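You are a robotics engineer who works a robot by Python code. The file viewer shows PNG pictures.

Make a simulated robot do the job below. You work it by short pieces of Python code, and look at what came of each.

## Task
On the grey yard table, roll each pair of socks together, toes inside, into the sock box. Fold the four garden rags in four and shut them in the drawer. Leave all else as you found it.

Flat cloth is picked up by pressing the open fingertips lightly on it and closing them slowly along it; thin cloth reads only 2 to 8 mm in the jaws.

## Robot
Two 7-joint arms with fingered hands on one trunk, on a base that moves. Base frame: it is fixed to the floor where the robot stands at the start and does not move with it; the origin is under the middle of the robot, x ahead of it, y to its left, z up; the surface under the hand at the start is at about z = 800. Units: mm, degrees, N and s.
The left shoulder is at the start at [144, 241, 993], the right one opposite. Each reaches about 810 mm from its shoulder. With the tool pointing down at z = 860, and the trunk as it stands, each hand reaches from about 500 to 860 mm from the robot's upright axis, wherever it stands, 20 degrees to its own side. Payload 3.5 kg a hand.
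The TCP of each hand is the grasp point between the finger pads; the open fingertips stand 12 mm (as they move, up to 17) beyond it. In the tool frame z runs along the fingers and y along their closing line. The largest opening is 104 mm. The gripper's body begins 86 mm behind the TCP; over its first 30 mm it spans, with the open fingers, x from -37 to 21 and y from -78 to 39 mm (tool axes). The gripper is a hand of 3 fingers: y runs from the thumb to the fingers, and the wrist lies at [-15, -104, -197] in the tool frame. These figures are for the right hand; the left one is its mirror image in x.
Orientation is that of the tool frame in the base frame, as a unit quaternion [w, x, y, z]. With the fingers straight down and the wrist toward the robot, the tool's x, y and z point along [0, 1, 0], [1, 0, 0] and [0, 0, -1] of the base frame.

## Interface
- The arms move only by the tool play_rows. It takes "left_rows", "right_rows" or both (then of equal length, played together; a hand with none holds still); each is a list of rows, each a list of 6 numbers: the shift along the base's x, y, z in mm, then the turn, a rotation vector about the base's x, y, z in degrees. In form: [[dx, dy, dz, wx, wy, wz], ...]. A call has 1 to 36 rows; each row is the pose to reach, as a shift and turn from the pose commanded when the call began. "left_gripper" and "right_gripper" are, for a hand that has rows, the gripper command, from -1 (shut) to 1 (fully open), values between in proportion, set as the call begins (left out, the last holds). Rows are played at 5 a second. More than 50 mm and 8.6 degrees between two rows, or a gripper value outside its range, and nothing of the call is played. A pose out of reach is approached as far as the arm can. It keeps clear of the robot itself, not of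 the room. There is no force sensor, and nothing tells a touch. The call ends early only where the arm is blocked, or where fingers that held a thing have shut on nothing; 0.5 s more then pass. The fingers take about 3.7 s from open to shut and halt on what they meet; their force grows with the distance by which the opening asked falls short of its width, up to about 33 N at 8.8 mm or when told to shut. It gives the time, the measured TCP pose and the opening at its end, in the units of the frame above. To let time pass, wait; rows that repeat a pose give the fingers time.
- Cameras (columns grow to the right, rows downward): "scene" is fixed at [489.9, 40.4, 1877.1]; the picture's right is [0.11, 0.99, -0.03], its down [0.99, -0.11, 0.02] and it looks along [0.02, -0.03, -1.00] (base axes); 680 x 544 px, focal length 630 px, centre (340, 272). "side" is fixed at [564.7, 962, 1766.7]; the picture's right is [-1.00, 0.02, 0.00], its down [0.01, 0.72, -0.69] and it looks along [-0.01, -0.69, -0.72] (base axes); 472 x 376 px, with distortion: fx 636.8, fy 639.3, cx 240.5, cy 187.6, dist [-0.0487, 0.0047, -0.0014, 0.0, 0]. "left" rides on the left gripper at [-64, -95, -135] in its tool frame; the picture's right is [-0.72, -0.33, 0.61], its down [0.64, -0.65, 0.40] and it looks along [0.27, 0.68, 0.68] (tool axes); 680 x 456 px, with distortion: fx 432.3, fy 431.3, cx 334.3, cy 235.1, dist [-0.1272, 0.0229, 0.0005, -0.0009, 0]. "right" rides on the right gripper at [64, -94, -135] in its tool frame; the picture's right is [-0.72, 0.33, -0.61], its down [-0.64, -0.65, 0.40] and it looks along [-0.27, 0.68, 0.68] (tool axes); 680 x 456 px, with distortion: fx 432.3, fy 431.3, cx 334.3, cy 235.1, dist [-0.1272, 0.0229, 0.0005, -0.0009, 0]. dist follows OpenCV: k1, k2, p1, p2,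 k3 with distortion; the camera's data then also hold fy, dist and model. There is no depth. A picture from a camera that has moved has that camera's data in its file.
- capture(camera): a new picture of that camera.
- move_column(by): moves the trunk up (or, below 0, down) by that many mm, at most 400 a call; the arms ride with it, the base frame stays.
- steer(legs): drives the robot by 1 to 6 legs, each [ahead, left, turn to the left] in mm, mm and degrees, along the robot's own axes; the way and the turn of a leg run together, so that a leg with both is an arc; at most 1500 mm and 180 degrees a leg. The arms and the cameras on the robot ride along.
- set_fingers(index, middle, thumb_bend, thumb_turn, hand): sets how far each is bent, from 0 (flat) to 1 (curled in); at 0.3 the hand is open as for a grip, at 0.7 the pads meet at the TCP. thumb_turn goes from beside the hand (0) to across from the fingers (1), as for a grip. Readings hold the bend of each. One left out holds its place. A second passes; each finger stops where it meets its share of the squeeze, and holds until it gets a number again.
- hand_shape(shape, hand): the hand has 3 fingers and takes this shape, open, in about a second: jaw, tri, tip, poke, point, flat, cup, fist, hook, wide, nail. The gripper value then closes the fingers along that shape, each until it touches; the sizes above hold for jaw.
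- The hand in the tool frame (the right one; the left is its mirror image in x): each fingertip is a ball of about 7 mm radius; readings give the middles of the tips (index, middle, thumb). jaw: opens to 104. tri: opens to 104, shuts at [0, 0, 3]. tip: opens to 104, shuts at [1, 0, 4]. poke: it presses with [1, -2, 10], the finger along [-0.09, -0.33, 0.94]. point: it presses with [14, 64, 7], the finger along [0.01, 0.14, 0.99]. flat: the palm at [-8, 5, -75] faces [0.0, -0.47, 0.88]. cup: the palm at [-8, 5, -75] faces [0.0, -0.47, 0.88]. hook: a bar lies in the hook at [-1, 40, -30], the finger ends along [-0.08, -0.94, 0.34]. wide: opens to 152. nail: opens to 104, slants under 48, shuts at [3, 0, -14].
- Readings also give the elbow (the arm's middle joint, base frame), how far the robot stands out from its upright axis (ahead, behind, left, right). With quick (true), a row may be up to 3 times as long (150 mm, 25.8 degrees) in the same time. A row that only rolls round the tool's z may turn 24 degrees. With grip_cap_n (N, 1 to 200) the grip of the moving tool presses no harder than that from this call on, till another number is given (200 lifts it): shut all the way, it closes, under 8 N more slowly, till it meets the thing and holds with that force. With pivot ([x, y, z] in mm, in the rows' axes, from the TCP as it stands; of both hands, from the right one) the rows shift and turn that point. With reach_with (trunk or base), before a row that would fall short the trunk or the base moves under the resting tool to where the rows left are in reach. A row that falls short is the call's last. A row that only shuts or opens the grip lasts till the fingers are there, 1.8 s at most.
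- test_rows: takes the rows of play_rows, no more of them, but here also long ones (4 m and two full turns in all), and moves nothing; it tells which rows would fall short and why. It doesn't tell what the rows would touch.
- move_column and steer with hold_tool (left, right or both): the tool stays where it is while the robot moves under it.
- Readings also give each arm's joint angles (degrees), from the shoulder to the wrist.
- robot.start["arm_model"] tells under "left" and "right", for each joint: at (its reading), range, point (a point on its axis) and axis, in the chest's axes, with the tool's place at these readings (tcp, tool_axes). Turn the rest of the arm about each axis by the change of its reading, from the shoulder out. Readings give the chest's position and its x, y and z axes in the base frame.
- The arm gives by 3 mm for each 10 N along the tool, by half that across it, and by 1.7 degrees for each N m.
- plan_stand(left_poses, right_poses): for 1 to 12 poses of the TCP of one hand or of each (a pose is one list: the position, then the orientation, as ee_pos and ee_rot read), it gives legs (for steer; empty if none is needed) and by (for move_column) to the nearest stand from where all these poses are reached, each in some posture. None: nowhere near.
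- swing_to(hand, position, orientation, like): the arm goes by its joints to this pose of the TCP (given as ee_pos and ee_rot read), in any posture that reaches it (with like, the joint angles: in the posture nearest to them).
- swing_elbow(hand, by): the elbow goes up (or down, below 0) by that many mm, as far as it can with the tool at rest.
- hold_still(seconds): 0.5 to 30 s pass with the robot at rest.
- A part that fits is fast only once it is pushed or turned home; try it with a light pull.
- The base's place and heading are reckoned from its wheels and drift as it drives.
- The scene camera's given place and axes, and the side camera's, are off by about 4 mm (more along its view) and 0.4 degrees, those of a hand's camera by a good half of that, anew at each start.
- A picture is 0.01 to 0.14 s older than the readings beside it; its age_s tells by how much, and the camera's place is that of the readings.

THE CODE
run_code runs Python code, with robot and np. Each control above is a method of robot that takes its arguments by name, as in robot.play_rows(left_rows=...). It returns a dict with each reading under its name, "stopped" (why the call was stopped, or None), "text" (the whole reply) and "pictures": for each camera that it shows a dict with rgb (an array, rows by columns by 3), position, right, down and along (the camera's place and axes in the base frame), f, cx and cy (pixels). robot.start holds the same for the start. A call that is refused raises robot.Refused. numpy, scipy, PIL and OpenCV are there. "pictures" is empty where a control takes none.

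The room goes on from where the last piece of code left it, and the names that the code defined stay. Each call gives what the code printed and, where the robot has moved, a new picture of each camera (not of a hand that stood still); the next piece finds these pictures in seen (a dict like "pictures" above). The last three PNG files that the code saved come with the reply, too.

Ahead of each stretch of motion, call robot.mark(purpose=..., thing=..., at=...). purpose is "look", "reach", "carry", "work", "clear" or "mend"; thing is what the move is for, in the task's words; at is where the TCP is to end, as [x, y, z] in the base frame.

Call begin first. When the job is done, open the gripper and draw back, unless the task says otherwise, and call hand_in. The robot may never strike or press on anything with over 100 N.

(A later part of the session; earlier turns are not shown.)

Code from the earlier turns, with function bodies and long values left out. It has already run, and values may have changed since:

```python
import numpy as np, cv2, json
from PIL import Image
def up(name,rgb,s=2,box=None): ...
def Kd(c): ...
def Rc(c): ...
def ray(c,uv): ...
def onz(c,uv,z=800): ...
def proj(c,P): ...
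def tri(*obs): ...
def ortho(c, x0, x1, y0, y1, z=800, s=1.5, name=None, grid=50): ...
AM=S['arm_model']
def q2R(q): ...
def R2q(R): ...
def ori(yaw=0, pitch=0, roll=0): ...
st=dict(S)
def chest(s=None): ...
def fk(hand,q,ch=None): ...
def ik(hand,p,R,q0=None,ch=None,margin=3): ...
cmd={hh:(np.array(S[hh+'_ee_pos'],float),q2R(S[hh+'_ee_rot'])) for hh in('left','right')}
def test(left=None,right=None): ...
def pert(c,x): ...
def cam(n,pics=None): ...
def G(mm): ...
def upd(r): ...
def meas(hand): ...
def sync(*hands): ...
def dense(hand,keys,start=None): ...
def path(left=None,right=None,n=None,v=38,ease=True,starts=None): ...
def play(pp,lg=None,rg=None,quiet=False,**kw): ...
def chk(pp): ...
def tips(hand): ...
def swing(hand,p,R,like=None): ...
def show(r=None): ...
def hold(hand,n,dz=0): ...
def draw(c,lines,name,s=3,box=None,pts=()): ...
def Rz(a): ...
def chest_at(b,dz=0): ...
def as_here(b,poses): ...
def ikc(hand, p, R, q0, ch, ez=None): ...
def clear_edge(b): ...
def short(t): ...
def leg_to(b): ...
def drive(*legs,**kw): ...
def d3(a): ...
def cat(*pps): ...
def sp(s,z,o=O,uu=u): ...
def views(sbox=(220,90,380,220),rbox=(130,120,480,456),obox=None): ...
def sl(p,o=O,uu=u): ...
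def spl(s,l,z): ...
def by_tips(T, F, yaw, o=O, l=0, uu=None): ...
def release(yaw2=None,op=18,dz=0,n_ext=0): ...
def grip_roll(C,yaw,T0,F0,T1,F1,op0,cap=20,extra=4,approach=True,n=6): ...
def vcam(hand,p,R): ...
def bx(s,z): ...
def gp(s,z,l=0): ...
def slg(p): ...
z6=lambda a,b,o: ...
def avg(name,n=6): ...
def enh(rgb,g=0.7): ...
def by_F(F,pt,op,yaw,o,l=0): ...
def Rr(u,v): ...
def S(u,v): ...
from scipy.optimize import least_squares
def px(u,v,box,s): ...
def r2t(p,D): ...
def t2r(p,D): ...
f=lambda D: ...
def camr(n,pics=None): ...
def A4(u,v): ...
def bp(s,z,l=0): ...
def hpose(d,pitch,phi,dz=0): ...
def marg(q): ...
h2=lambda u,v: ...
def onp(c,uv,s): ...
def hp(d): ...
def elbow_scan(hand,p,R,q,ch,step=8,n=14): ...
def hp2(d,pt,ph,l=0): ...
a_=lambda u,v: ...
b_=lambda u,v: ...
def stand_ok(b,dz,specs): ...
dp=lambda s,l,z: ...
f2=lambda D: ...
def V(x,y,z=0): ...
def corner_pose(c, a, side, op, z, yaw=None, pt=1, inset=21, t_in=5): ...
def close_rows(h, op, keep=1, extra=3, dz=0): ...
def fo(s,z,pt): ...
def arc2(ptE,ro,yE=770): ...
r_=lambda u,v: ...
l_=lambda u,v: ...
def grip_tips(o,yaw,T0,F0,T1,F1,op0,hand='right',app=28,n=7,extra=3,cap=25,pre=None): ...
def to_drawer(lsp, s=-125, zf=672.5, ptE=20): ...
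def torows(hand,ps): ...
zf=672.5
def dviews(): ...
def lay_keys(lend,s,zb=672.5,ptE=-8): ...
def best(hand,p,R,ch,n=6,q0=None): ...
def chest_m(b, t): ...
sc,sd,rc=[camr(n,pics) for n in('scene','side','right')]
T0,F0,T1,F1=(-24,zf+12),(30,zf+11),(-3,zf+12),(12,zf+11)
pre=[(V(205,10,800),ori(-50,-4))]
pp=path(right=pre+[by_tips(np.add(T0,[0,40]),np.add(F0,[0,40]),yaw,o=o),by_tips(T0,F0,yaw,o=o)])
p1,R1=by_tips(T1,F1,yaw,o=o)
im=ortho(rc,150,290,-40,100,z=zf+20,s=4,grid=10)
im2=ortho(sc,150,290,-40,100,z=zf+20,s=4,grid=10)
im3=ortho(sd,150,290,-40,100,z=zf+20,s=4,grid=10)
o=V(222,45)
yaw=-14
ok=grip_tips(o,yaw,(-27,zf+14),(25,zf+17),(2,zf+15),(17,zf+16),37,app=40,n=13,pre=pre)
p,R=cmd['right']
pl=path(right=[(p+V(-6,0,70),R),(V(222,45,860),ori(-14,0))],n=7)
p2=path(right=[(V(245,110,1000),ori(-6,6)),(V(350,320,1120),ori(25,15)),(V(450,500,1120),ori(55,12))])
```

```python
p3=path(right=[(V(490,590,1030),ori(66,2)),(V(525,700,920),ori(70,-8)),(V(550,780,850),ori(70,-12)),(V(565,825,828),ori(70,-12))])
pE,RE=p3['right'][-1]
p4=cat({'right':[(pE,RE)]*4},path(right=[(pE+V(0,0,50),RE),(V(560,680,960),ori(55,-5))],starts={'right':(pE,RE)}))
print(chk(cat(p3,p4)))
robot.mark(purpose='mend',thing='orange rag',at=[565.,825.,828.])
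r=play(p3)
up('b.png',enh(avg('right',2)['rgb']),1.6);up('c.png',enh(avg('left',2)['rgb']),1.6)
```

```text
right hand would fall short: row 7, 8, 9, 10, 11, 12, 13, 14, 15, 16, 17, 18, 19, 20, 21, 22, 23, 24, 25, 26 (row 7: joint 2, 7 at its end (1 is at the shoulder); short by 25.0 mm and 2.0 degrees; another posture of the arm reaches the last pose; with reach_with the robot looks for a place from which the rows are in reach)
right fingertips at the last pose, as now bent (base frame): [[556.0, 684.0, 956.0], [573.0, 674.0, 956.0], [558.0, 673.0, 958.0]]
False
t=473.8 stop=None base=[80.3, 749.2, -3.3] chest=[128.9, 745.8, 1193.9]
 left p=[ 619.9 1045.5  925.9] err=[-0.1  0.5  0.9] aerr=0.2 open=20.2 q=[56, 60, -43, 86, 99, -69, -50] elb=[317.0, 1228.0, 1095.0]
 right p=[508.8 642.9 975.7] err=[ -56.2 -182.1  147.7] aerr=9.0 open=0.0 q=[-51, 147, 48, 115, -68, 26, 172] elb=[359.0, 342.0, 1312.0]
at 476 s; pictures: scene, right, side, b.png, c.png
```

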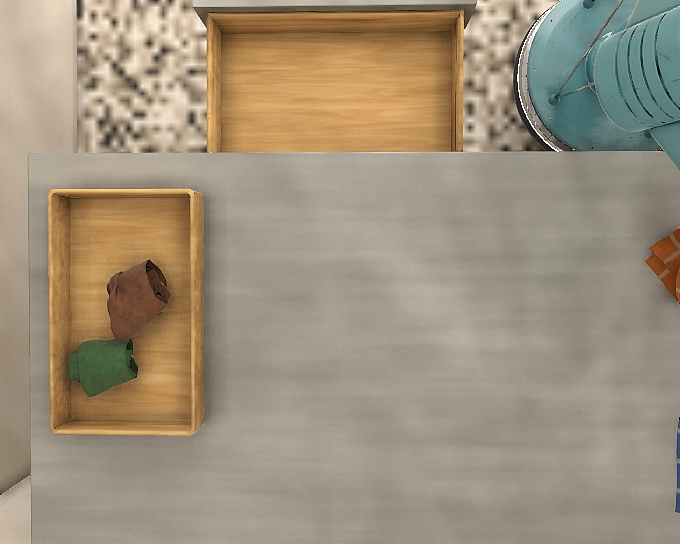

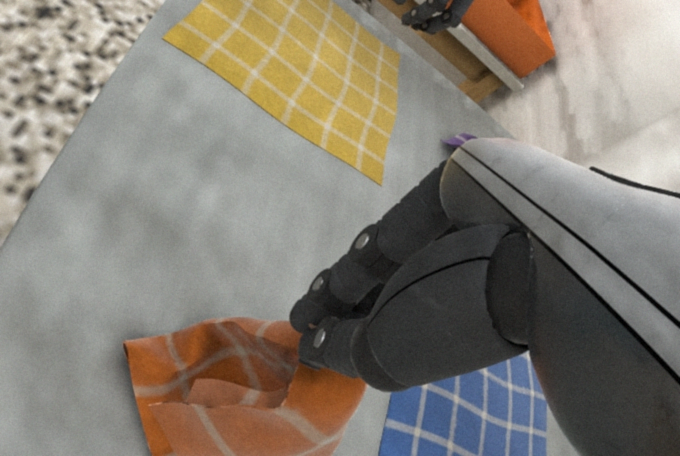

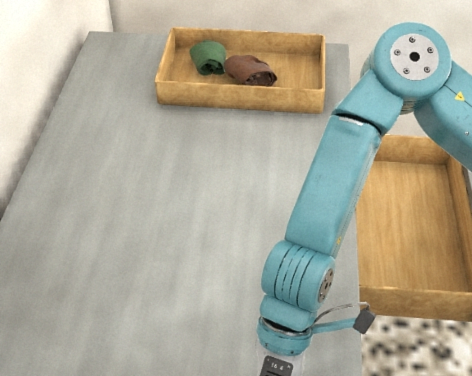

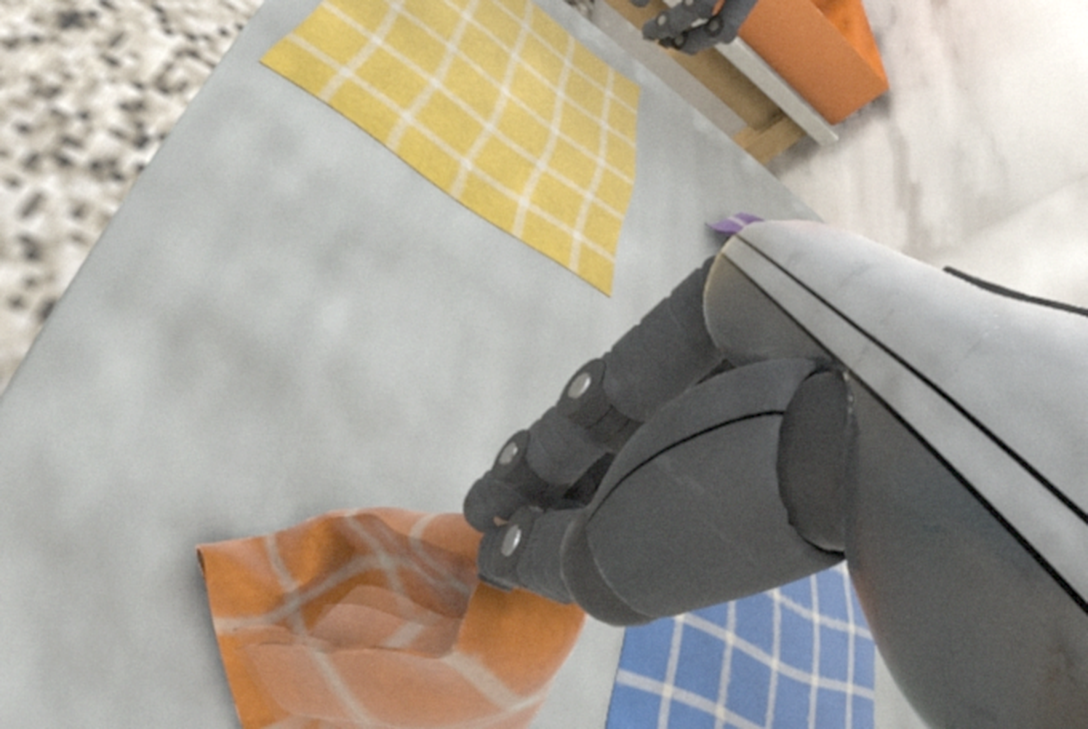

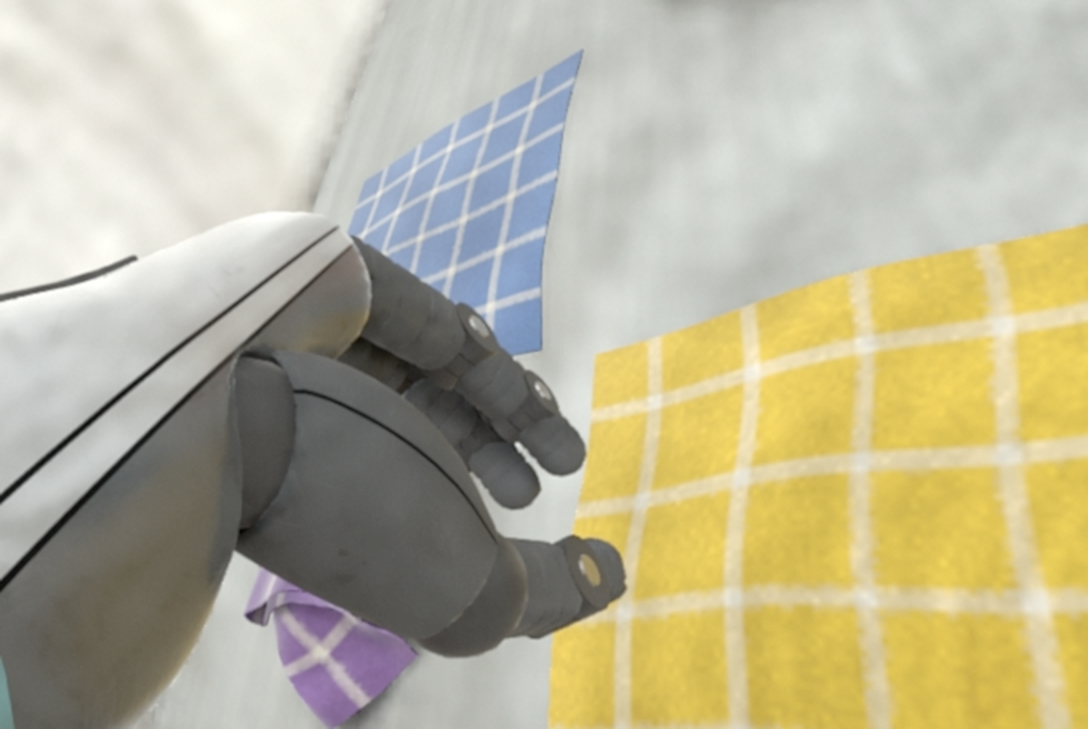

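```python
sync()
_play=play
def play(pp,*a,force=False,**k):
    if not force and not chk(pp): raise RuntimeError('not played')
    r=_play(pp,*a,**k)
    for h in pp:
        if np.linalg.norm(meas(h)[0]-cmd[h][0])>12: print('OFF',h,r['text'][:300]);sync(h);raise RuntimeError('off')
    return r
ch=chest();q0=np.array(st['right_joint angles'],float)
for tgt in((V(525,700,930),ori(70,-8)),(V(520,670,990),ori(66,-4))):
    q1,e=ikc('right',*tgt,np.array([70,35,-75,100,80,-58,-20.]),ch);print(q1.round(),e)
    for t in np.linspace(0,1,9):
        a,b,pts=fk('right',q0+(q1-q0)*t,ch);print('  ',a.round(),b[:,2].round(2),np.round(pts[3]))
```

```text
[ 81.  28. -79. 104.  76. -67.   1.] 0.00010855129390980625
   [509. 642. 976.] [-0.02 -0.05 -1.  ] [ 358.  342. 1312.]
   [ 581.  538. 1047.] [ 0.23  0.1  -0.97] [ 280.  280. 1333.]
   [ 621.  421. 1111.] [ 0.52  0.14 -0.84] [ 203.  234. 1309.]
   [ 629.  310. 1123.] [ 0.7   0.05 -0.71] [ 153.  208. 1250.]
   [ 629.  261. 1068.] [ 0.69 -0.01 -0.72] [ 145.  202. 1173.]
   [643. 313. 985.] [ 0.55  0.07 -0.84] [ 180.  218. 1105.]
   [647. 453. 932.] [ 0.3   0.19 -0.93] [ 249.  253. 1068.]
   [606. 607. 923.] [ 0.04  0.15 -0.99] [ 328.  305. 1072.]
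   [525. 700. 930.] [-0.05 -0.13 -0.99] [ 395.  371. 1117.]
[ 79.  34. -67. 112.  78. -74.   4.] 0.0001979550286964772
   [509. 642. 976.] [-0.02 -0.05 -1.  ] [ 358.  342. 1312.]
   [ 578.  555. 1054.] [ 0.23  0.12 -0.96] [ 283.  283. 1335.]
   [ 621.  448. 1130.] [ 0.55  0.17 -0.82] [ 208.  239. 1316.]
   [ 632.  338. 1162.] [ 0.74  0.07 -0.67] [ 156.  211. 1263.]
   [ 631.  273. 1125.] [ 0.75 -0.03 -0.67] [ 143.  202. 1192.]
   [ 639.  301. 1050.] [ 0.61  0.03 -0.79] [ 171.  211. 1126.]
   [642. 420. 995.] [ 0.37  0.17 -0.91] [ 232.  238. 1085.]
   [603. 569. 982.] [ 0.1   0.17 -0.98] [ 308.  282. 1082.]
   [520. 670. 990.] [-0.03 -0.06 -1.  ] [ 377.  340. 1118.]
at 476 s; pictures: none, as the robot has not moved
```

```python
robot.mark(purpose='mend',thing='orange rag',at=[520.,680.,960.])
r=swing('right',V(520,680,960),ori(68,-6),like=[80,31,-73,108,77,-70,2])
up('b.png',enh(avg('right',2)['rgb']),1.6)
```

```text
Traceback (most recent call last):
  File "code177", line 2, in <module>
    r=swing('right',V(520,680,960),ori(68,-6),like=[80,31,-73,108,77,-70,2])
  File "code6", line 8, in swing
    r=robot.swing_to(hand=hand,position=[float(x) for x in p],orientation=R2q(R),**kw);upd(r)
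Refused: it found no way there; nothing moved
at 476 s; pictures: scene, side
```

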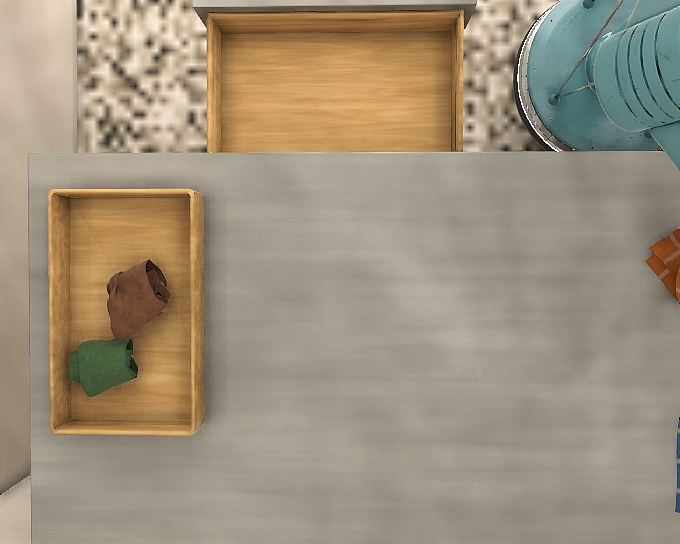

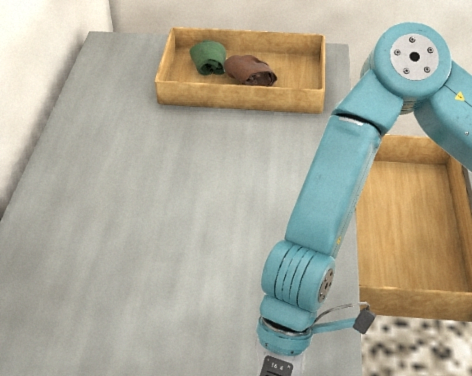

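```python
q1,e=ikc('right',V(520,680,960),ori(68,-6),np.array([80,31,-73,108,77,-70,2.]),ch)
def dev(qa,qb):
    P=np.array([fk('right',qa+(qb-qa)*t,ch)[0] for t in np.linspace(0,1,9)]);a,b=P[0],P[-1];u=b-a
    s=np.clip((P-a)@u/max(u@u,1e-6),0,1);return np.linalg.norm(P-a-np.outer(s,u),axis=1).max(),P[:,2].min()-min(a[2],b[2]),P
rgq=np.array(AM['right']['range'])
def f(q):
    Pa=dev(q0,q)[2];Pb=dev(q,q1)[2];P=np.r_[Pa,Pb]
    return np.r_[(P-V(520,640,1000)).ravel()*.2,(q-(q0+q1)/2)*.6]
r_=least_squares(f,(q0+q1)/2,bounds=(rgq[:,0]+8,rgq[:,1]-8));qm=r_.x;print(qm.round());pm,Rm,pts=fk('right',qm,ch);print(pm,Rm[:,2],pts[3])
for a,b in((q0,qm),(qm,q1)):
    d=dev(a,b);print(d[0],d[1],d[2].round().tolist())
```

```text
[  3.  66. -22. 136.  26.  -3.  94.]
[ 472.02190758  598.87434312 1033.10570729] [ 0.17500125  0.94341725 -0.28169679] [ 132.62271321  232.33865249 1058.12557936]
94.05286891679104 0.0 [[509.0, 642.0, 976.0], [511.0, 589.0, 990.0], [508.0, 551.0, 1003.0], [504.0, 524.0, 1013.0], [499.0, 510.0, 1020.0], [494.0, 508.0, 1022.0], [490.0, 521.0, 1022.0], [484.0, 552.0, 1024.0], [472.0, 599.0, 1033.0]]
40.08853645601429 -5.816692137782184 [[472.0, 599.0, 1033.0], [503.0, 602.0, 1014.0], [525.0, 614.0, 996.0], [539.0, 633.0, 981.0], [544.0, 654.0, 969.0], [542.0, 673.0, 960.0], [535.0, 686.0, 955.0], [527.0, 688.0, 954.0], [520.0, 680.0, 960.0]]
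at 476 s; pictures: none, as the robot has not moved
```

```python
zs=[min(np.array(fk('right',a+(b-a)*t,ch)[2])[3:,2].min(),(lambda p,R,_:(p+R@np.array([64,-94,-135.]))[2])(*fk('right',a+(b-a)*t,ch))) for a,b in((q0,qm),(qm,q1)) for t in np.linspace(0,1,7)];print(np.round(zs))
if min(zs)>900:
    robot.mark(purpose='mend',thing='orange rag',at=[520.,680.,960.])
    r=swing('right',pm,Rm,like=qm)
    r=swing('right',V(520,680,960),ori(68,-6),like=q1)
up('b.png',enh(avg('right',2)['rgb']),1.6)
```

```text
[1116. 1129. 1133. 1118. 1088. 1059. 1041. 1041. 1027. 1023. 1026. 1043.
 1074. 1104.]
Traceback (most recent call last):
  File "code179", line 4, in <module>
    r=swing('right',pm,Rm,like=qm)
  File "code6", line 8, in swing
    r=robot.swing_to(hand=hand,position=[float(x) for x in p],orientation=R2q(R),**kw);upd(r)
Refused: it found no way there; nothing moved
at 476 s; pictures: scene, side
```

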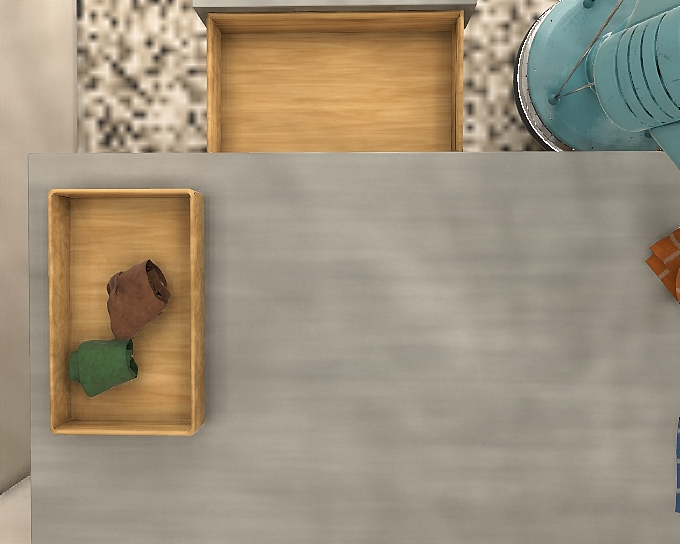

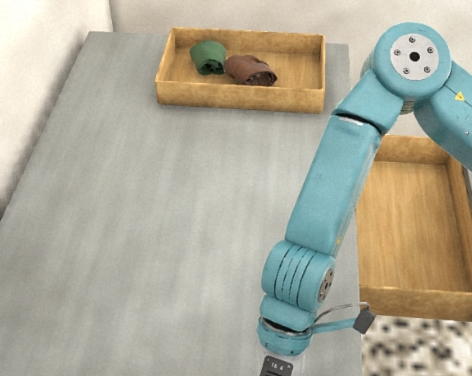

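```python
for tgt in((560,800,832),(550,740,830)):
  for yw,pt,ro in((60,20,0),(70,30,0),(40,10,0),(40,25,0),(20,10,0),(20,20,15),(40,20,20),(0,10,20)):
    pp=path(right=[(V(*tgt),ori(yw,pt,ro))]);t=test(**pp);print(tgt,yw,pt,ro,'OK' if 'fall short' not in t else t[:150])
```

```text
(560, 800, 832) 60 20 0 right hand would fall short: row 1, 2, 3, 4, 5, 6, 7, 8 (row 1: joint 2, 7 at its end (1 is at the shoulder); short by 11.0 mm and 1.0 degrees; anothe
(560, 800, 832) 70 30 0 right hand would fall short: row 2, 3, 4, 5, 6, 7, 8 (row 2: joint 2, 7 at its end (1 is at the shoulder); short by 34.0 mm and 5.0 degrees; another p
(560, 800, 832) 40 10 0 right hand would fall short: row 1, 2, 3, 4, 5, 6, 7, 8 (row 1: joint 2, 7 at its end (1 is at the shoulder); short by 17.0 mm and 2.0 degrees; anothe
(560, 800, 832) 40 25 0 right hand would fall short: row 1, 2, 3, 4, 5, 6, 7, 8 (row 1: joint 2, 7 at its end (1 is at the shoulder); short by 16.0 mm and 3.0 degrees; anothe
(560, 800, 832) 20 10 0 right hand would fall short: row 1, 2, 3, 4, 5, 6, 7, 8, 9 (row 1: joint 2, 7 at its end (1 is at the shoulder); short by 15.0 mm and 3.0 degrees; ano
(560, 800, 832) 20 20 15 right hand would fall short: row 1, 2, 3, 4, 5, 6, 7, 8, 9, 10 (row 1: joint 2, 7 at its end (1 is at the shoulder); short by 12.0 mm and 3.0 degrees;
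(560, 800, 832) 40 20 20 right hand would fall short: row 1, 2, 3, 4, 5, 6, 7, 8 (row 1: joint 2, 7 at its end (1 is at the shoulder); short by 15.0 mm and 3.0 degrees; anothe
(560, 800, 832) 0 10 20 right hand would fall short: row 1, 2, 3, 4, 5, 6, 7, 8, 9, 10, 11, 12 (row 1: joint 2, 7 at its end (1 is at the shoulder); short by 11.0 mm and 3.0 
(550, 740, 830) 60 20 0 right hand would fall short: row 1, 2, 3, 4, 5, 6, 7 (row 1: joint 2, 7 at its end (1 is at the shoulder); short by 10.0 mm and 1.0 degrees; another p
(550, 740, 830) 70 30 0 right hand would fall short: row 3, 4, 5, 6, 7 (row 3: joint 1, 2, 7 at its end (1 is at the shoulder); short by 12.0 mm and 2.0 degrees; another post
(550, 740, 830) 40 10 0 right hand would fall short: row 1, 2, 3, 4, 5, 6, 7 (row 1: joint 2, 7 at its end (1 is at the shoulder); short by 16.0 mm and 3.0 degrees; another p
(550, 740, 830) 40 25 0 right hand would fall short: row 1, 2, 3, 4, 5, 6, 7, 8 (row 1: joint 2, 7 at its end (1 is at the shoulder); short by 13.0 mm and 3.0 degrees; anothe
(550, 740, 830) 20 10 0 right hand would fall short: row 1, 2, 3, 4, 5, 6, 7, 8, 9 (row 1: joint 2, 7 at its end (1 is at the shoulder); short by 12.0 mm and 3.0 degrees; ano
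(550, 740, 830) 20 20 15 right hand would fall short: row 1, 2, 3, 4, 5, 6, 7, 8, 9, 10 (row 1: joint 2, 7 at its end (1 is at the shoulder); short by 10.0 mm and 3.0 degrees;
(550, 740, 830) 40 20 20 right hand would fall short: row 1, 2, 3, 4, 5, 6, 7, 8 (row 1: joint 2, 7 at its end (1 is at the shoulder); short by 9.0 mm and 2.0 degrees; another
(550, 740, 830) 0 10 20 right hand would fall short: row 1, 2, 3, 4, 5, 6, 7, 8, 9, 10, 11, 12 (row 1: joint 2, 7 at its end (1 is at the shoulder); short by 9.0 mm and 3.0 d
at 476 s; pictures: scene, side
```

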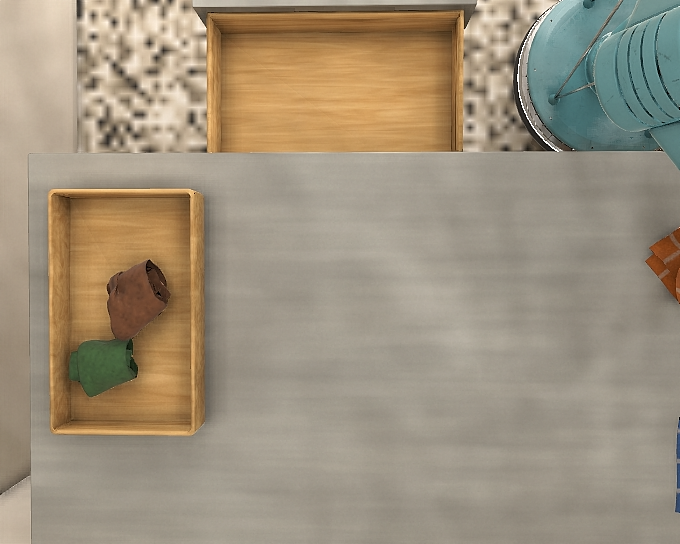

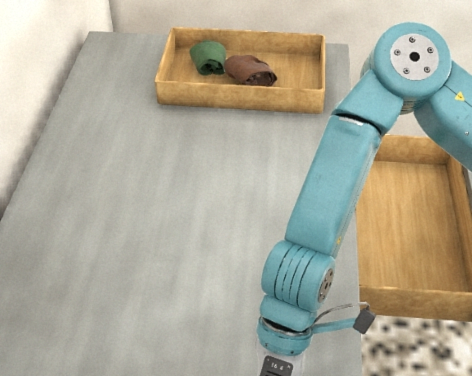

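```python
def fkpath(hand,qs,n=4):
    out=[]
    for a,b in zip(qs[:-1],qs[1:]):
        for t in np.linspace(0,1,n+1)[1:]:
            p,R,_=fk(hand,a+(b-a)*t,chest());out.append((p,R))
    return out
tail=[(V(550,780,860),ori(70,-8)),(V(565,825,828),ori(70,-12))]
pp=path(right=fkpath('right',[q0,qm,q1])+tail);print(len(pp['right']),chk(pp))
for yw,pt,ro in((66,45,0),(66,60,0),(80,50,0),(50,50,20),(66,45,-20),(66,45,20)):
    pp=path(right=[(V(505,650,990),ori(yw,pt,ro)),(V(540,740,880),ori(yw,pt,ro)),(V(560,810,832),ori(yw,pt,ro))]);t=test(**pp);print(yw,pt,ro,'OK' if 'fall short' not in t else t[:170])
    pp=path(right=[(V(505,650,990),ori(yw,pt,ro)),(V(540,740,880),ori(yw,pt*.6,ro*.6)),(V(560,810,832),ori(70,0))]);t=test(**pp);print('   back',  'OK' if 'fall short' not in t else t[:170])
```

```text
right hand would fall short: row 23, 24, 25, 26, 27, 28, 29, 30, 31, 32, 33, 34 (row 23: joint 2, 5 at its end (1 is at the shoulder); short by 4.0 mm and 8.0 degrees; another posture of the arm reaches the last pose; with reach_with the robot looks for a place from which the rows are in reach)
right fingertips at the last pose, as now bent (base frame): [[560.0, 828.0, 824.0], [579.0, 822.0, 823.0], [566.0, 816.0, 827.0]]
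34 False
66 45 0 right hand would fall short: row 10, 11, 12, 13, 14, 15 (row 10: joint 1, 2 at its end (1 is at the shoulder); short by 21.0 mm and 0.0 degrees; another posture of the ar
   back right hand would fall short: row 10, 11, 12, 13, 14, 15, 16 (row 10: joint 1, 2 at its end (1 is at the shoulder); short by 18.0 mm and 2.0 degrees; another posture of th
66 60 0 right hand would fall short: row 11, 12, 13, 14, 15, 16, 17 (row 11: joint 1, 2 at its end (1 is at the shoulder); short by 19.0 mm and 0.0 degrees; another posture of th
   back right hand would fall short: row 11, 12, 13, 14, 15, 16, 17, 18, 19 (row 11: joint 1, 2 at its end (1 is at the shoulder); short by 9.0 mm and 1.0 degrees; another postur
80 50 0 right hand would fall short: row 11, 12, 13, 14, 15, 16 (row 11: joint 1, 2 at its end (1 is at the shoulder); short by 45.0 mm and 0.0 degrees; another posture of the ar
   back right hand would fall short: row 11, 12, 13, 14, 15, 16, 17, 18 (row 11: joint 1, 2 at its end (1 is at the shoulder); short by 30.0 mm and 3.0 degrees; another posture o
50 50 20 right hand would fall short: row 12, 13, 14, 15, 16, 17 (row 12: joint 1, 2, 7 at its end (1 is at the shoulder); short by 45.0 mm and 1.0 degrees; another posture of the
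   back right hand would fall short: row 12, 13, 14, 15, 16, 17, 18, 19, 20 (row 12: joint 1, 2 at its end (1 is at the shoulder); short by 29.0 mm and 3.0 degrees; another postu
66 45 -20 right hand would fall short: row 10, 11, 12, 13, 14, 15 (row 10: joint 1, 2 at its end (1 is at the shoulder); short by 14.0 mm and 0.0 degrees; another posture of the ar
   back right hand would fall short: row 11, 12, 13, 14, 15, 16, 17 (row 11: joint 1, 2 at its end (1 is at the shoulder); short by 37.0 mm and 3.0 degrees; another posture of th
66 45 20 right hand would fall short: row 11, 12, 13, 14, 15, 16 (row 11: joint 1, 2 at its end (1 is at the shoulder); short by 34.0 mm and 0.0 degrees; another posture of the ar
   back right hand would fall short: row 11, 12, 13, 14, 15, 16, 17 (row 11: joint 1, 2 at its end (1 is at the shoulder); short by 45.0 mm and 4.0 degrees; another posture of th
at 476 s; pictures: scene, side
```

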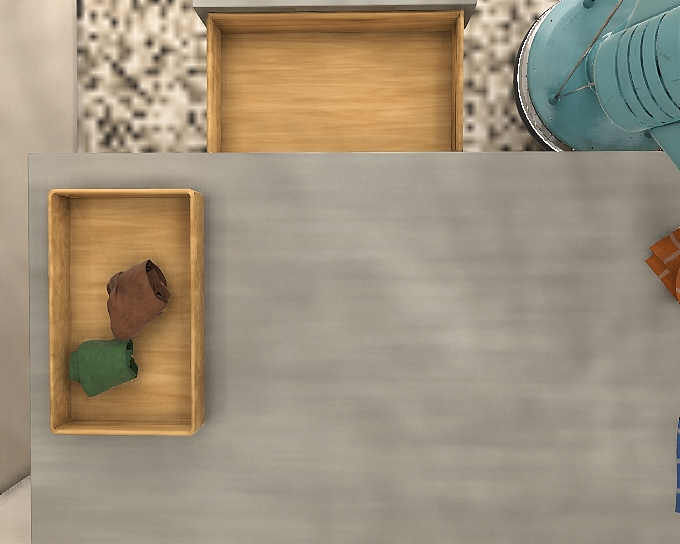

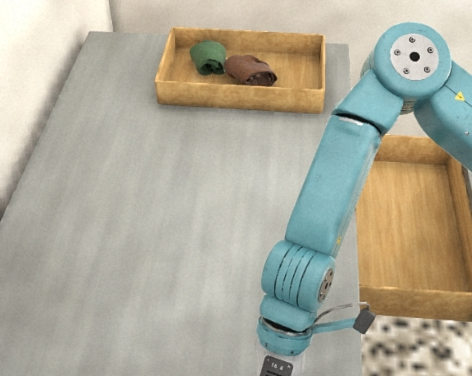

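```python
def jac(hand,q,ch):
    p,R,pts=fk(hand,q,ch);J=np.zeros((6,7));E=np.zeros((3,7))
    for i in range(7):
        d=np.zeros(7);d[i]=.01;p2,R2,pt2=fk(hand,q+d,ch)
        J[:3,i]=(p2-p)/.01;J[3:,i]=cv2.Rodrigues(R2@R.T)[0].ravel()*200/.01;E[:,i]=(np.array(pt2[3])-pts[3])/.01
    return p,R,np.array(pts[3]),J,E
def track(hand,q,pT,RT,ch,it=4):
    for _ in range(it):
        p,R,e,J,E=jac(hand,q,ch);er=np.r_[pT-p,cv2.Rodrigues(RT@R.T)[0].ravel()*200]
        q=q+J.T@np.linalg.solve(J@J.T+np.eye(6)*1e-3,er)
    return q
def elbow_down(hand,q,ch,zE):
    pT,RT,_=fk(hand,q,ch);out=[]
    for k in range(150):
        p,R,e,J,E=jac(hand,q,ch)
        if k%12==0: out.append((round(e[2]),q.round().astype(int).tolist()))
        if e[2]<zE: break
        nv=np.linalg.svd(J)[2][-1];nv*=-np.sign(E[2]@nv);q=track(hand,q+nv*3,pT,RT,ch,1)
    out.append((round(e[2]),q.round().astype(int).tolist()));return q,out
for yw,pt,ro in((66,30,0),(66,50,0),(30,30,0),(20,10,0),(66,45,-20),(0,40,0)):
    q=q0.copy()
    for p,R in path(right=[(V(505,640,1000),ori(yw,pt,ro))])['right']: q=track('right',q,p,R,ch)
    q,out=elbow_down('right',q,ch,1080);print(yw,pt,ro,out)
```

```text
66 30 0 [(1197, [-77, 119, 68, 125, -64, 9, 144]), (1156, [-94, 117, 89, 125, -80, 18, 157]), (1107, [-116, 119, 114, 125, -88, 29, 160]), (1078, [-126, 122, 127, 125, -91, 35, 160])]
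66 50 0 [(1070, [-136, 118, 123, 121, -31, 18, 93]), (1070, [-136, 118, 123, 121, -31, 18, 93])]
30 30 0 [(1162, [-89, 124, 77, 145, -175, 57, 264]), (1104, [-111, 124, 101, 145, -169, 59, 248]), (1079, [-120, 125, 110, 145, -167, 60, 242])]
20 10 0 [(1294, [-55, 143, 58, 139, -140, 59, 277]), (1213, [-76, 136, 79, 139, -138, 71, 263]), (1134, [-97, 137, 102, 139, -140, 82, 249]), (1074, [-113, 141, 119, 139, -143, 91, 239])]
66 45 -20 [(1140, [-102, 113, 85, 127, -143, -7, 191]), (1129, [-108, 113, 93, 127, -167, -5, 215]), (1119, [-114, 113, 99, 127, -193, -6, 239]), (1107, [-120, 114, 106, 127, -218, -7, 263]), (1086, [-131, 116, 118, 127, -241, -11, 285]), (1077, [-134, 117, 123, 127, -246, -12, 289])]
0 40 0 [(1144, [-89, 153, 66, 145, -187, 114, 287]), (1077, [-106, 148, 81, 145, -197, 111, 270])]
at 476 s; pictures: none, as the robot has not moved
```

```python
pp=path(right=[(V(470,545,1075),ori(58,15))])
robot.mark(purpose='mend',thing='orange rag',at=[500.,600.,1060.])
r=play(pp)
q0=np.array(st['right_joint angles'],float)
tg=(V(500,590,1050),ori(62,12))
q1,e=ikc('right',*tg,np.array([80,31,-73,108,77,-70,2.]),chest());print(q1.round(),e,dev(q0,q1)[:2])
try: r=swing('right',*tg,like=q1)
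except robot.Refused as e: print(e)
```

```text
t=477.5 stop=None base=[80.3, 749.2, -3.3] chest=[128.8, 745.9, 1194.9]
 left p=[ 620.  1045.7  925.7] err=[ 0.1  0.2 -0.2] aerr=0.1 open=20.2 q=[56, 60, -44, 86, 99, -69, -50] elb=[317.0, 1228.0, 1095.0]
 right p=[ 469.5  544.2 1075.1] err=[-0.5 -0.8  0.1] aerr=0.5 open=0.0 q=[-23, 110, 34, 132, -61, 30, 160] elb=[198.0, 223.0, 1283.0]
[ 76.  60. -58. 125.  92. -58.  -4.] 0.0004255867570842359 (np.float64(194.4864617180451), np.float64(0.0))
it found no way there; nothing moved
at 478 s; pictures: scene, right, side
```

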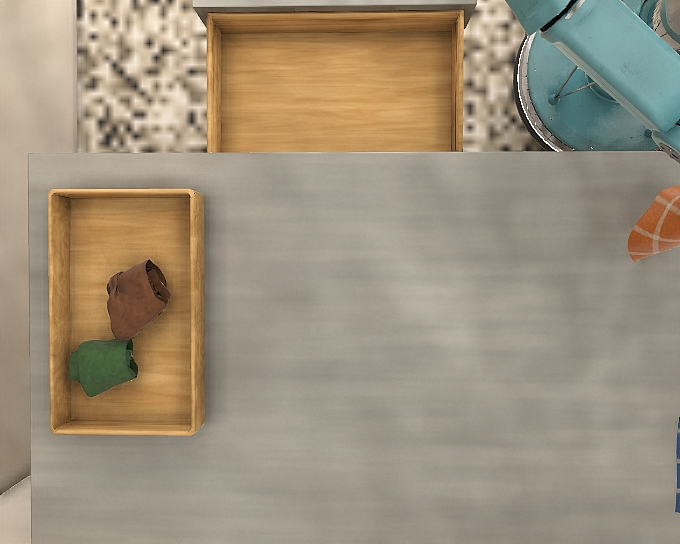

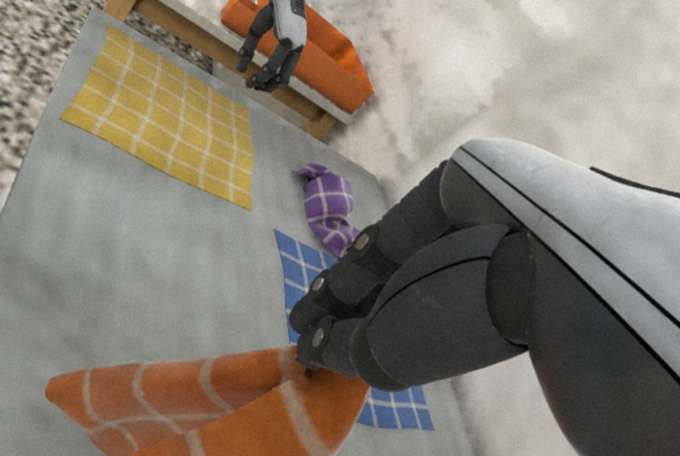

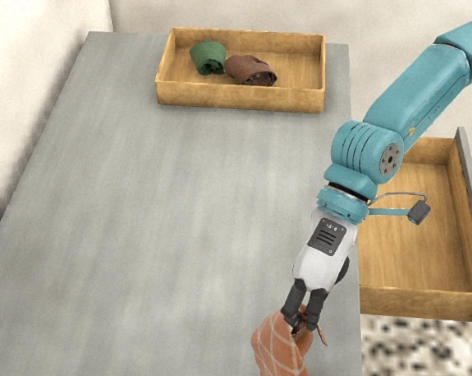

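```python
for mid,tgt in(((520,530,960),(660,520,830)),((500,480,960),(600,380,830)),((480,480,960),(480,330,830)),((520,520,960),(640,440,830))):
  for yw,pt in((58,15),(58,35),(30,15),(10,10),(80,25)):
    pp=path(right=[(V(*mid),ori((yw+58)/2,pt)),(V(*tgt),ori(yw,pt))]);t=test(**pp);print(tgt,yw,pt,len(pp['right']),'OK' if 'fall short' not in t else t[28:130])
```

```text
(660, 520, 830) 58 15 11  row 9, 10, 11 (row 9: joint 1, 2 at its end (1 is at the shoulder); short by 12.0 mm and 0.0 degrees;
(660, 520, 830) 58 35 11  row 8, 9, 10, 11 (row 8: joint 1, 2 at its end (1 is at the shoulder); short by 13.0 mm and 0.0 degre
(660, 520, 830) 30 15 11  row 10, 11 (row 10: joint 1, 2 at its end (1 is at the shoulder); short by 17.0 mm and 1.0 degrees; a
(660, 520, 830) 10 10 11  row 10, 11 (row 10: joint 1, 2 at its end (1 is at the shoulder); short by 23.0 mm and 3.0 degrees; a
(660, 520, 830) 80 25 11  row 8, 9, 10, 11 (row 8: joint 1, 2 at its end (1 is at the shoulder); short by 19.0 mm and 1.0 degre
(600, 380, 830) 58 15 11  row 10, 11 (row 10: joint 1 at its end (1 is at the shoulder); short by 6.0 mm and 0.0 degrees; anoth
(600, 380, 830) 58 35 11  row 9, 10, 11 (row 9: joint 1 at its end (1 is at the shoulder); short by 35.0 mm and 0.0 degrees; an
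(600, 380, 830) 30 15 11 OK
(600, 380, 830) 10 10 11 OK
(600, 380, 830) 80 25 11  row 9, 10, 11 (row 9: joint 1, 2 at its end (1 is at the shoulder); short by 37.0 mm and 2.0 degrees;
(480, 330, 830) 58 15 11 OK
(480, 330, 830) 58 35 11  row 10, 11 (row 10: joint 1 at its end (1 is at the shoulder); short by 25.0 mm and 0.0 degrees; anot
(480, 330, 830) 30 15 11 OK
(480, 330, 830) 10 10 11 OK
(480, 330, 830) 80 25 11  row 10, 11 (row 10: joint 1 at its end (1 is at the shoulder); short by 27.0 mm and 2.0 degrees; anot
(640, 440, 830) 58 15 11  row 10, 11 (row 10: joint 1, 2 at its end (1 is at the shoulder); short by 21.0 mm and 0.0 degrees; a
(640, 440, 830) 58 35 11  row 8, 9, 10, 11 (row 8: joint 1, 2 at its end (1 is at the shoulder); short by 9.0 mm and 0.0 degree
(640, 440, 830) 30 15 11  row 10, 11 (row 10: joint 1, 7 at its end (1 is at the shoulder); short by 13.0 mm and 1.0 degrees; a
(640, 440, 830) 10 10 11 OK
(640, 440, 830) 80 25 11  row 8, 9, 10, 11 (row 8: joint 1, 2 at its end (1 is at the shoulder); short by 15.0 mm and 1.0 degre
at 481 s; pictures: scene, side
```

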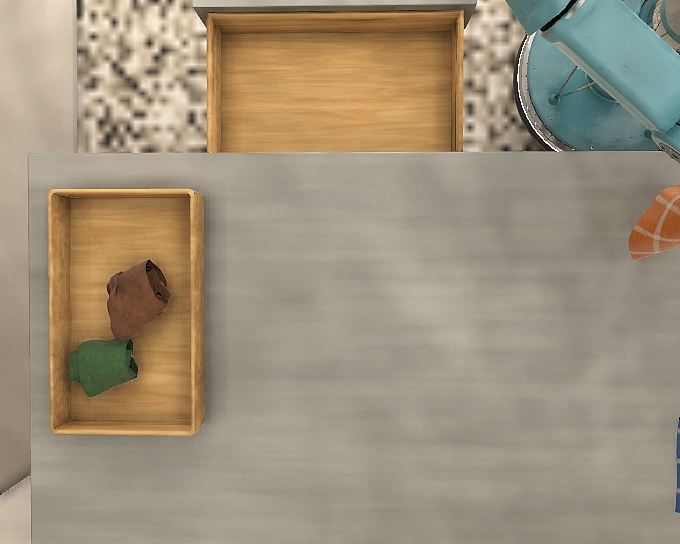

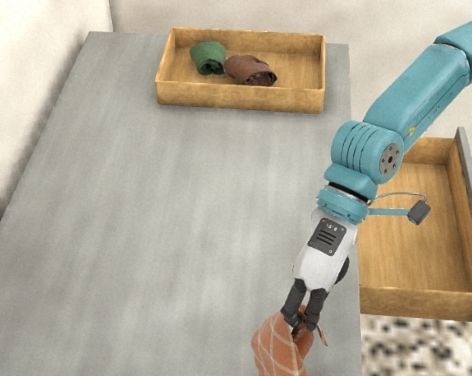

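```python
pp=path(right=[(V(480,490,1000),ori(28,14)),(V(550,455,905),ori(12,12)),(V(635,440,830),ori(8,8))])
pE,RE=pp['right'][-1]
p4=cat({'right':[(pE,RE)]*4},path(right=[(pE+V(8,0,50),RE),(V(600,420,990),ori(15,15))],starts={'right':(pE,RE)}))
if chk(cat(pp,p4)):
    robot.mark(purpose='mend',thing='orange rag',at=[635.,440.,830.])
    r=play(pp,quiet=True);r=play(p4,rg=26)
    up('b.png',enh(avg('scene',3)['rgb']),3,(440,170,680,440));up('c.png',enh(avg('side',5)['rgb']),5,(130,170,370,376))
```

```text
t=487.5 stop=None base=[80.4, 749.2, -3.3] chest=[129.3, 745.9, 1194.1]
 left p=[ 620.2 1045.7  925.4] err=[ 0.3  0.2 -0.5] aerr=0.2 open=20.2 q=[55, 60, -43, 86, 99, -69, -50] elb=[317.0, 1228.0, 1094.0]
 right p=[600.3 419.9 989.7] err=[ 0.3 -0.1 -0.3] aerr=0.3 open=26.6 q=[-30, 131, 11, 117, 10, -15, 111] elb=[266.0, 272.0, 1334.0]
at 488 s; pictures: scene, right, side, b.png, c.png
```

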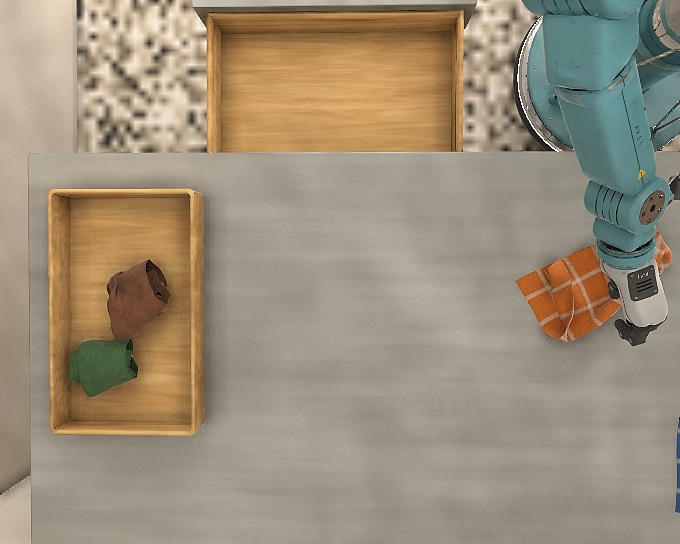

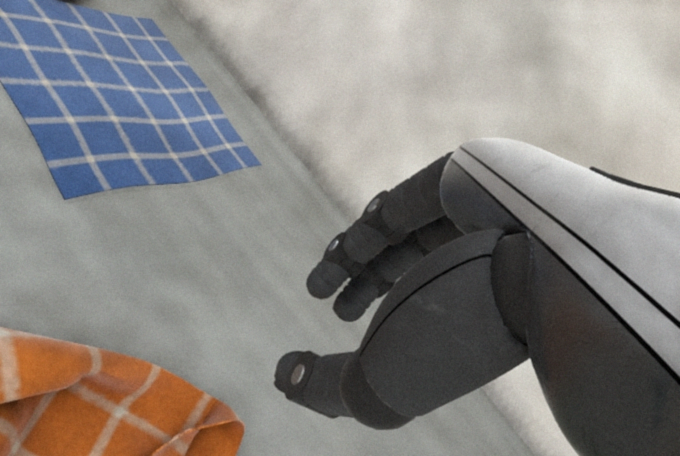

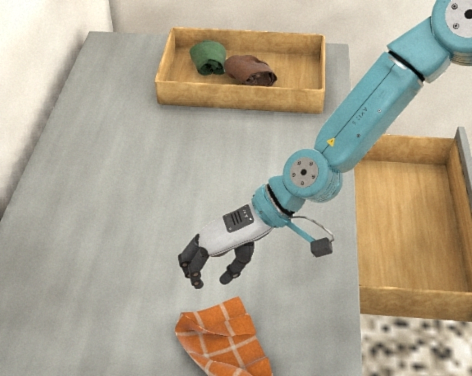

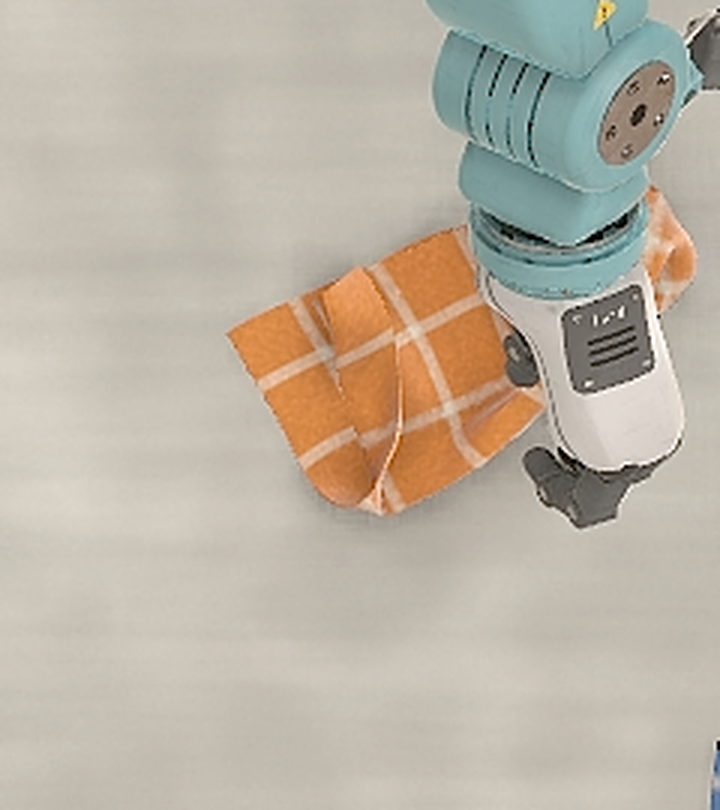

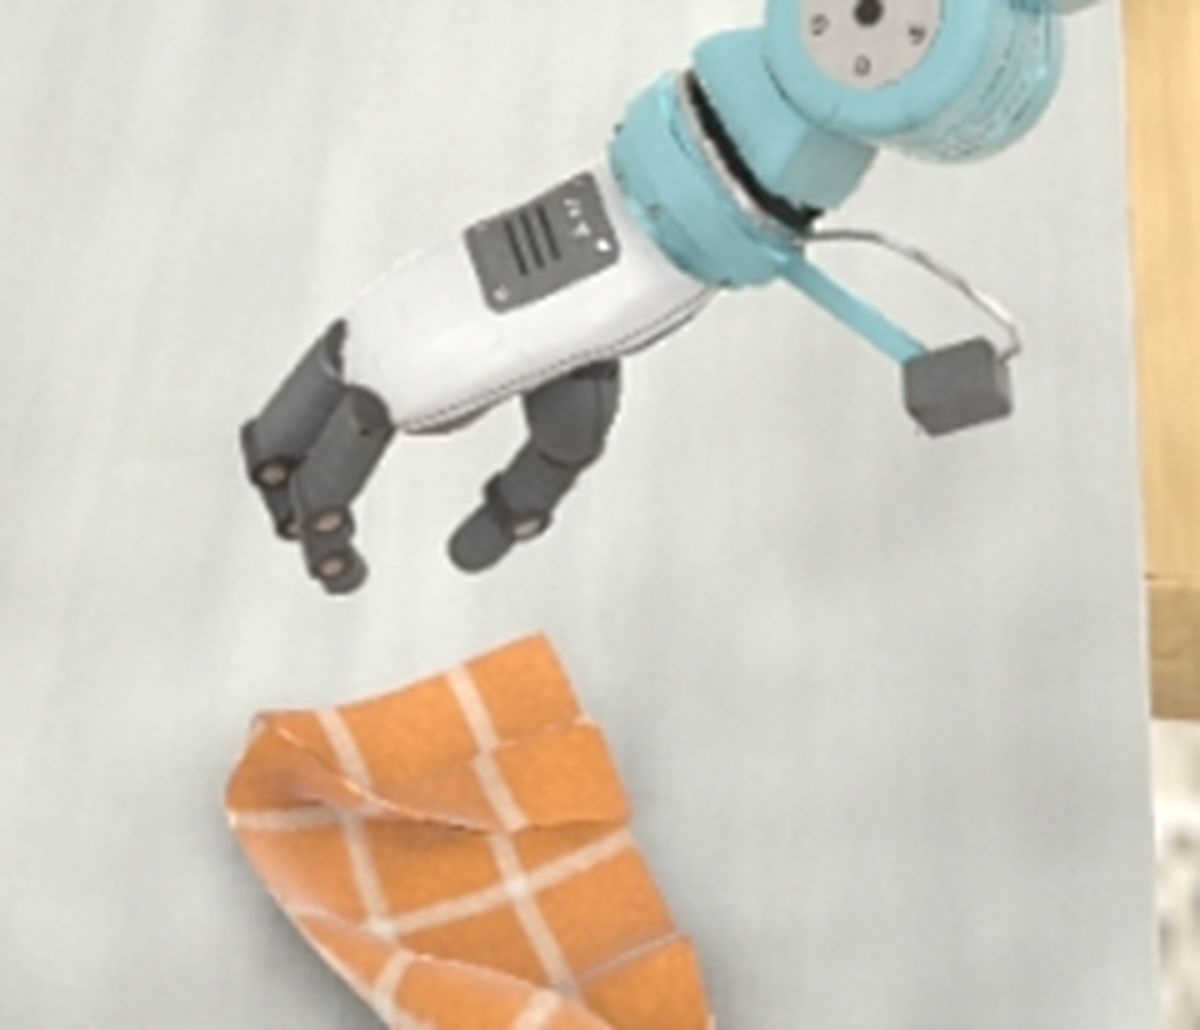

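```python
prev={'scene':avg('scene',3),'side':avg('side',5)}
q0=np.array(st['right_joint angles'],float)
tg=(V(590,430,985),ori(35,-10))
q1,e=ikc('right',*tg,np.array([80,50,-73,108,77,-70,2.]),chest());print(q1.round(),e,dev(q0,q1)[:2])
robot.mark(purpose='mend',thing='orange rag',at=[590.,430.,985.])
try: r=swing('right',*tg,like=q1)
except robot.Refused as e: print(e)
rc=avg('right',3);up('a.png',enh(rc['rgb']),1.6)
Image.fromarray(np.hstack([ortho(rc,400,720,300,700,z=804,s=2),ortho(camr('scene',{'scene':avg('scene',3)}),400,720,300,700,z=804,s=2)])).save('b.png')
```

```text
[ 81.  58. -66.  97.  83. -74.  -2.] 0.00017724375338995304 (np.float64(257.3363983759544), np.float64(-41.490922536664584))
t=491.5 stop=None base=[80.3, 749.2, -3.3] chest=[129.0, 745.8, 1194.5]
 left p=[ 620.1 1045.6  925.6] err=[ 0.2  0.1 -0.3] aerr=0.1 open=20.2 q=[55, 60, -43, 86, 99, -69, -50] elb=[317.0, 1228.0, 1095.0]
 right p=[589.6 430.1 984.9] err=[-0.4  0.1 -0.1] aerr=0.2 open=26.6 q=[80, 58, -64, 97, 82, -74, -2] elb=[297.0, 253.0, 1147.0]
at 491 s; pictures: scene, right, side, a.png, b.png
```

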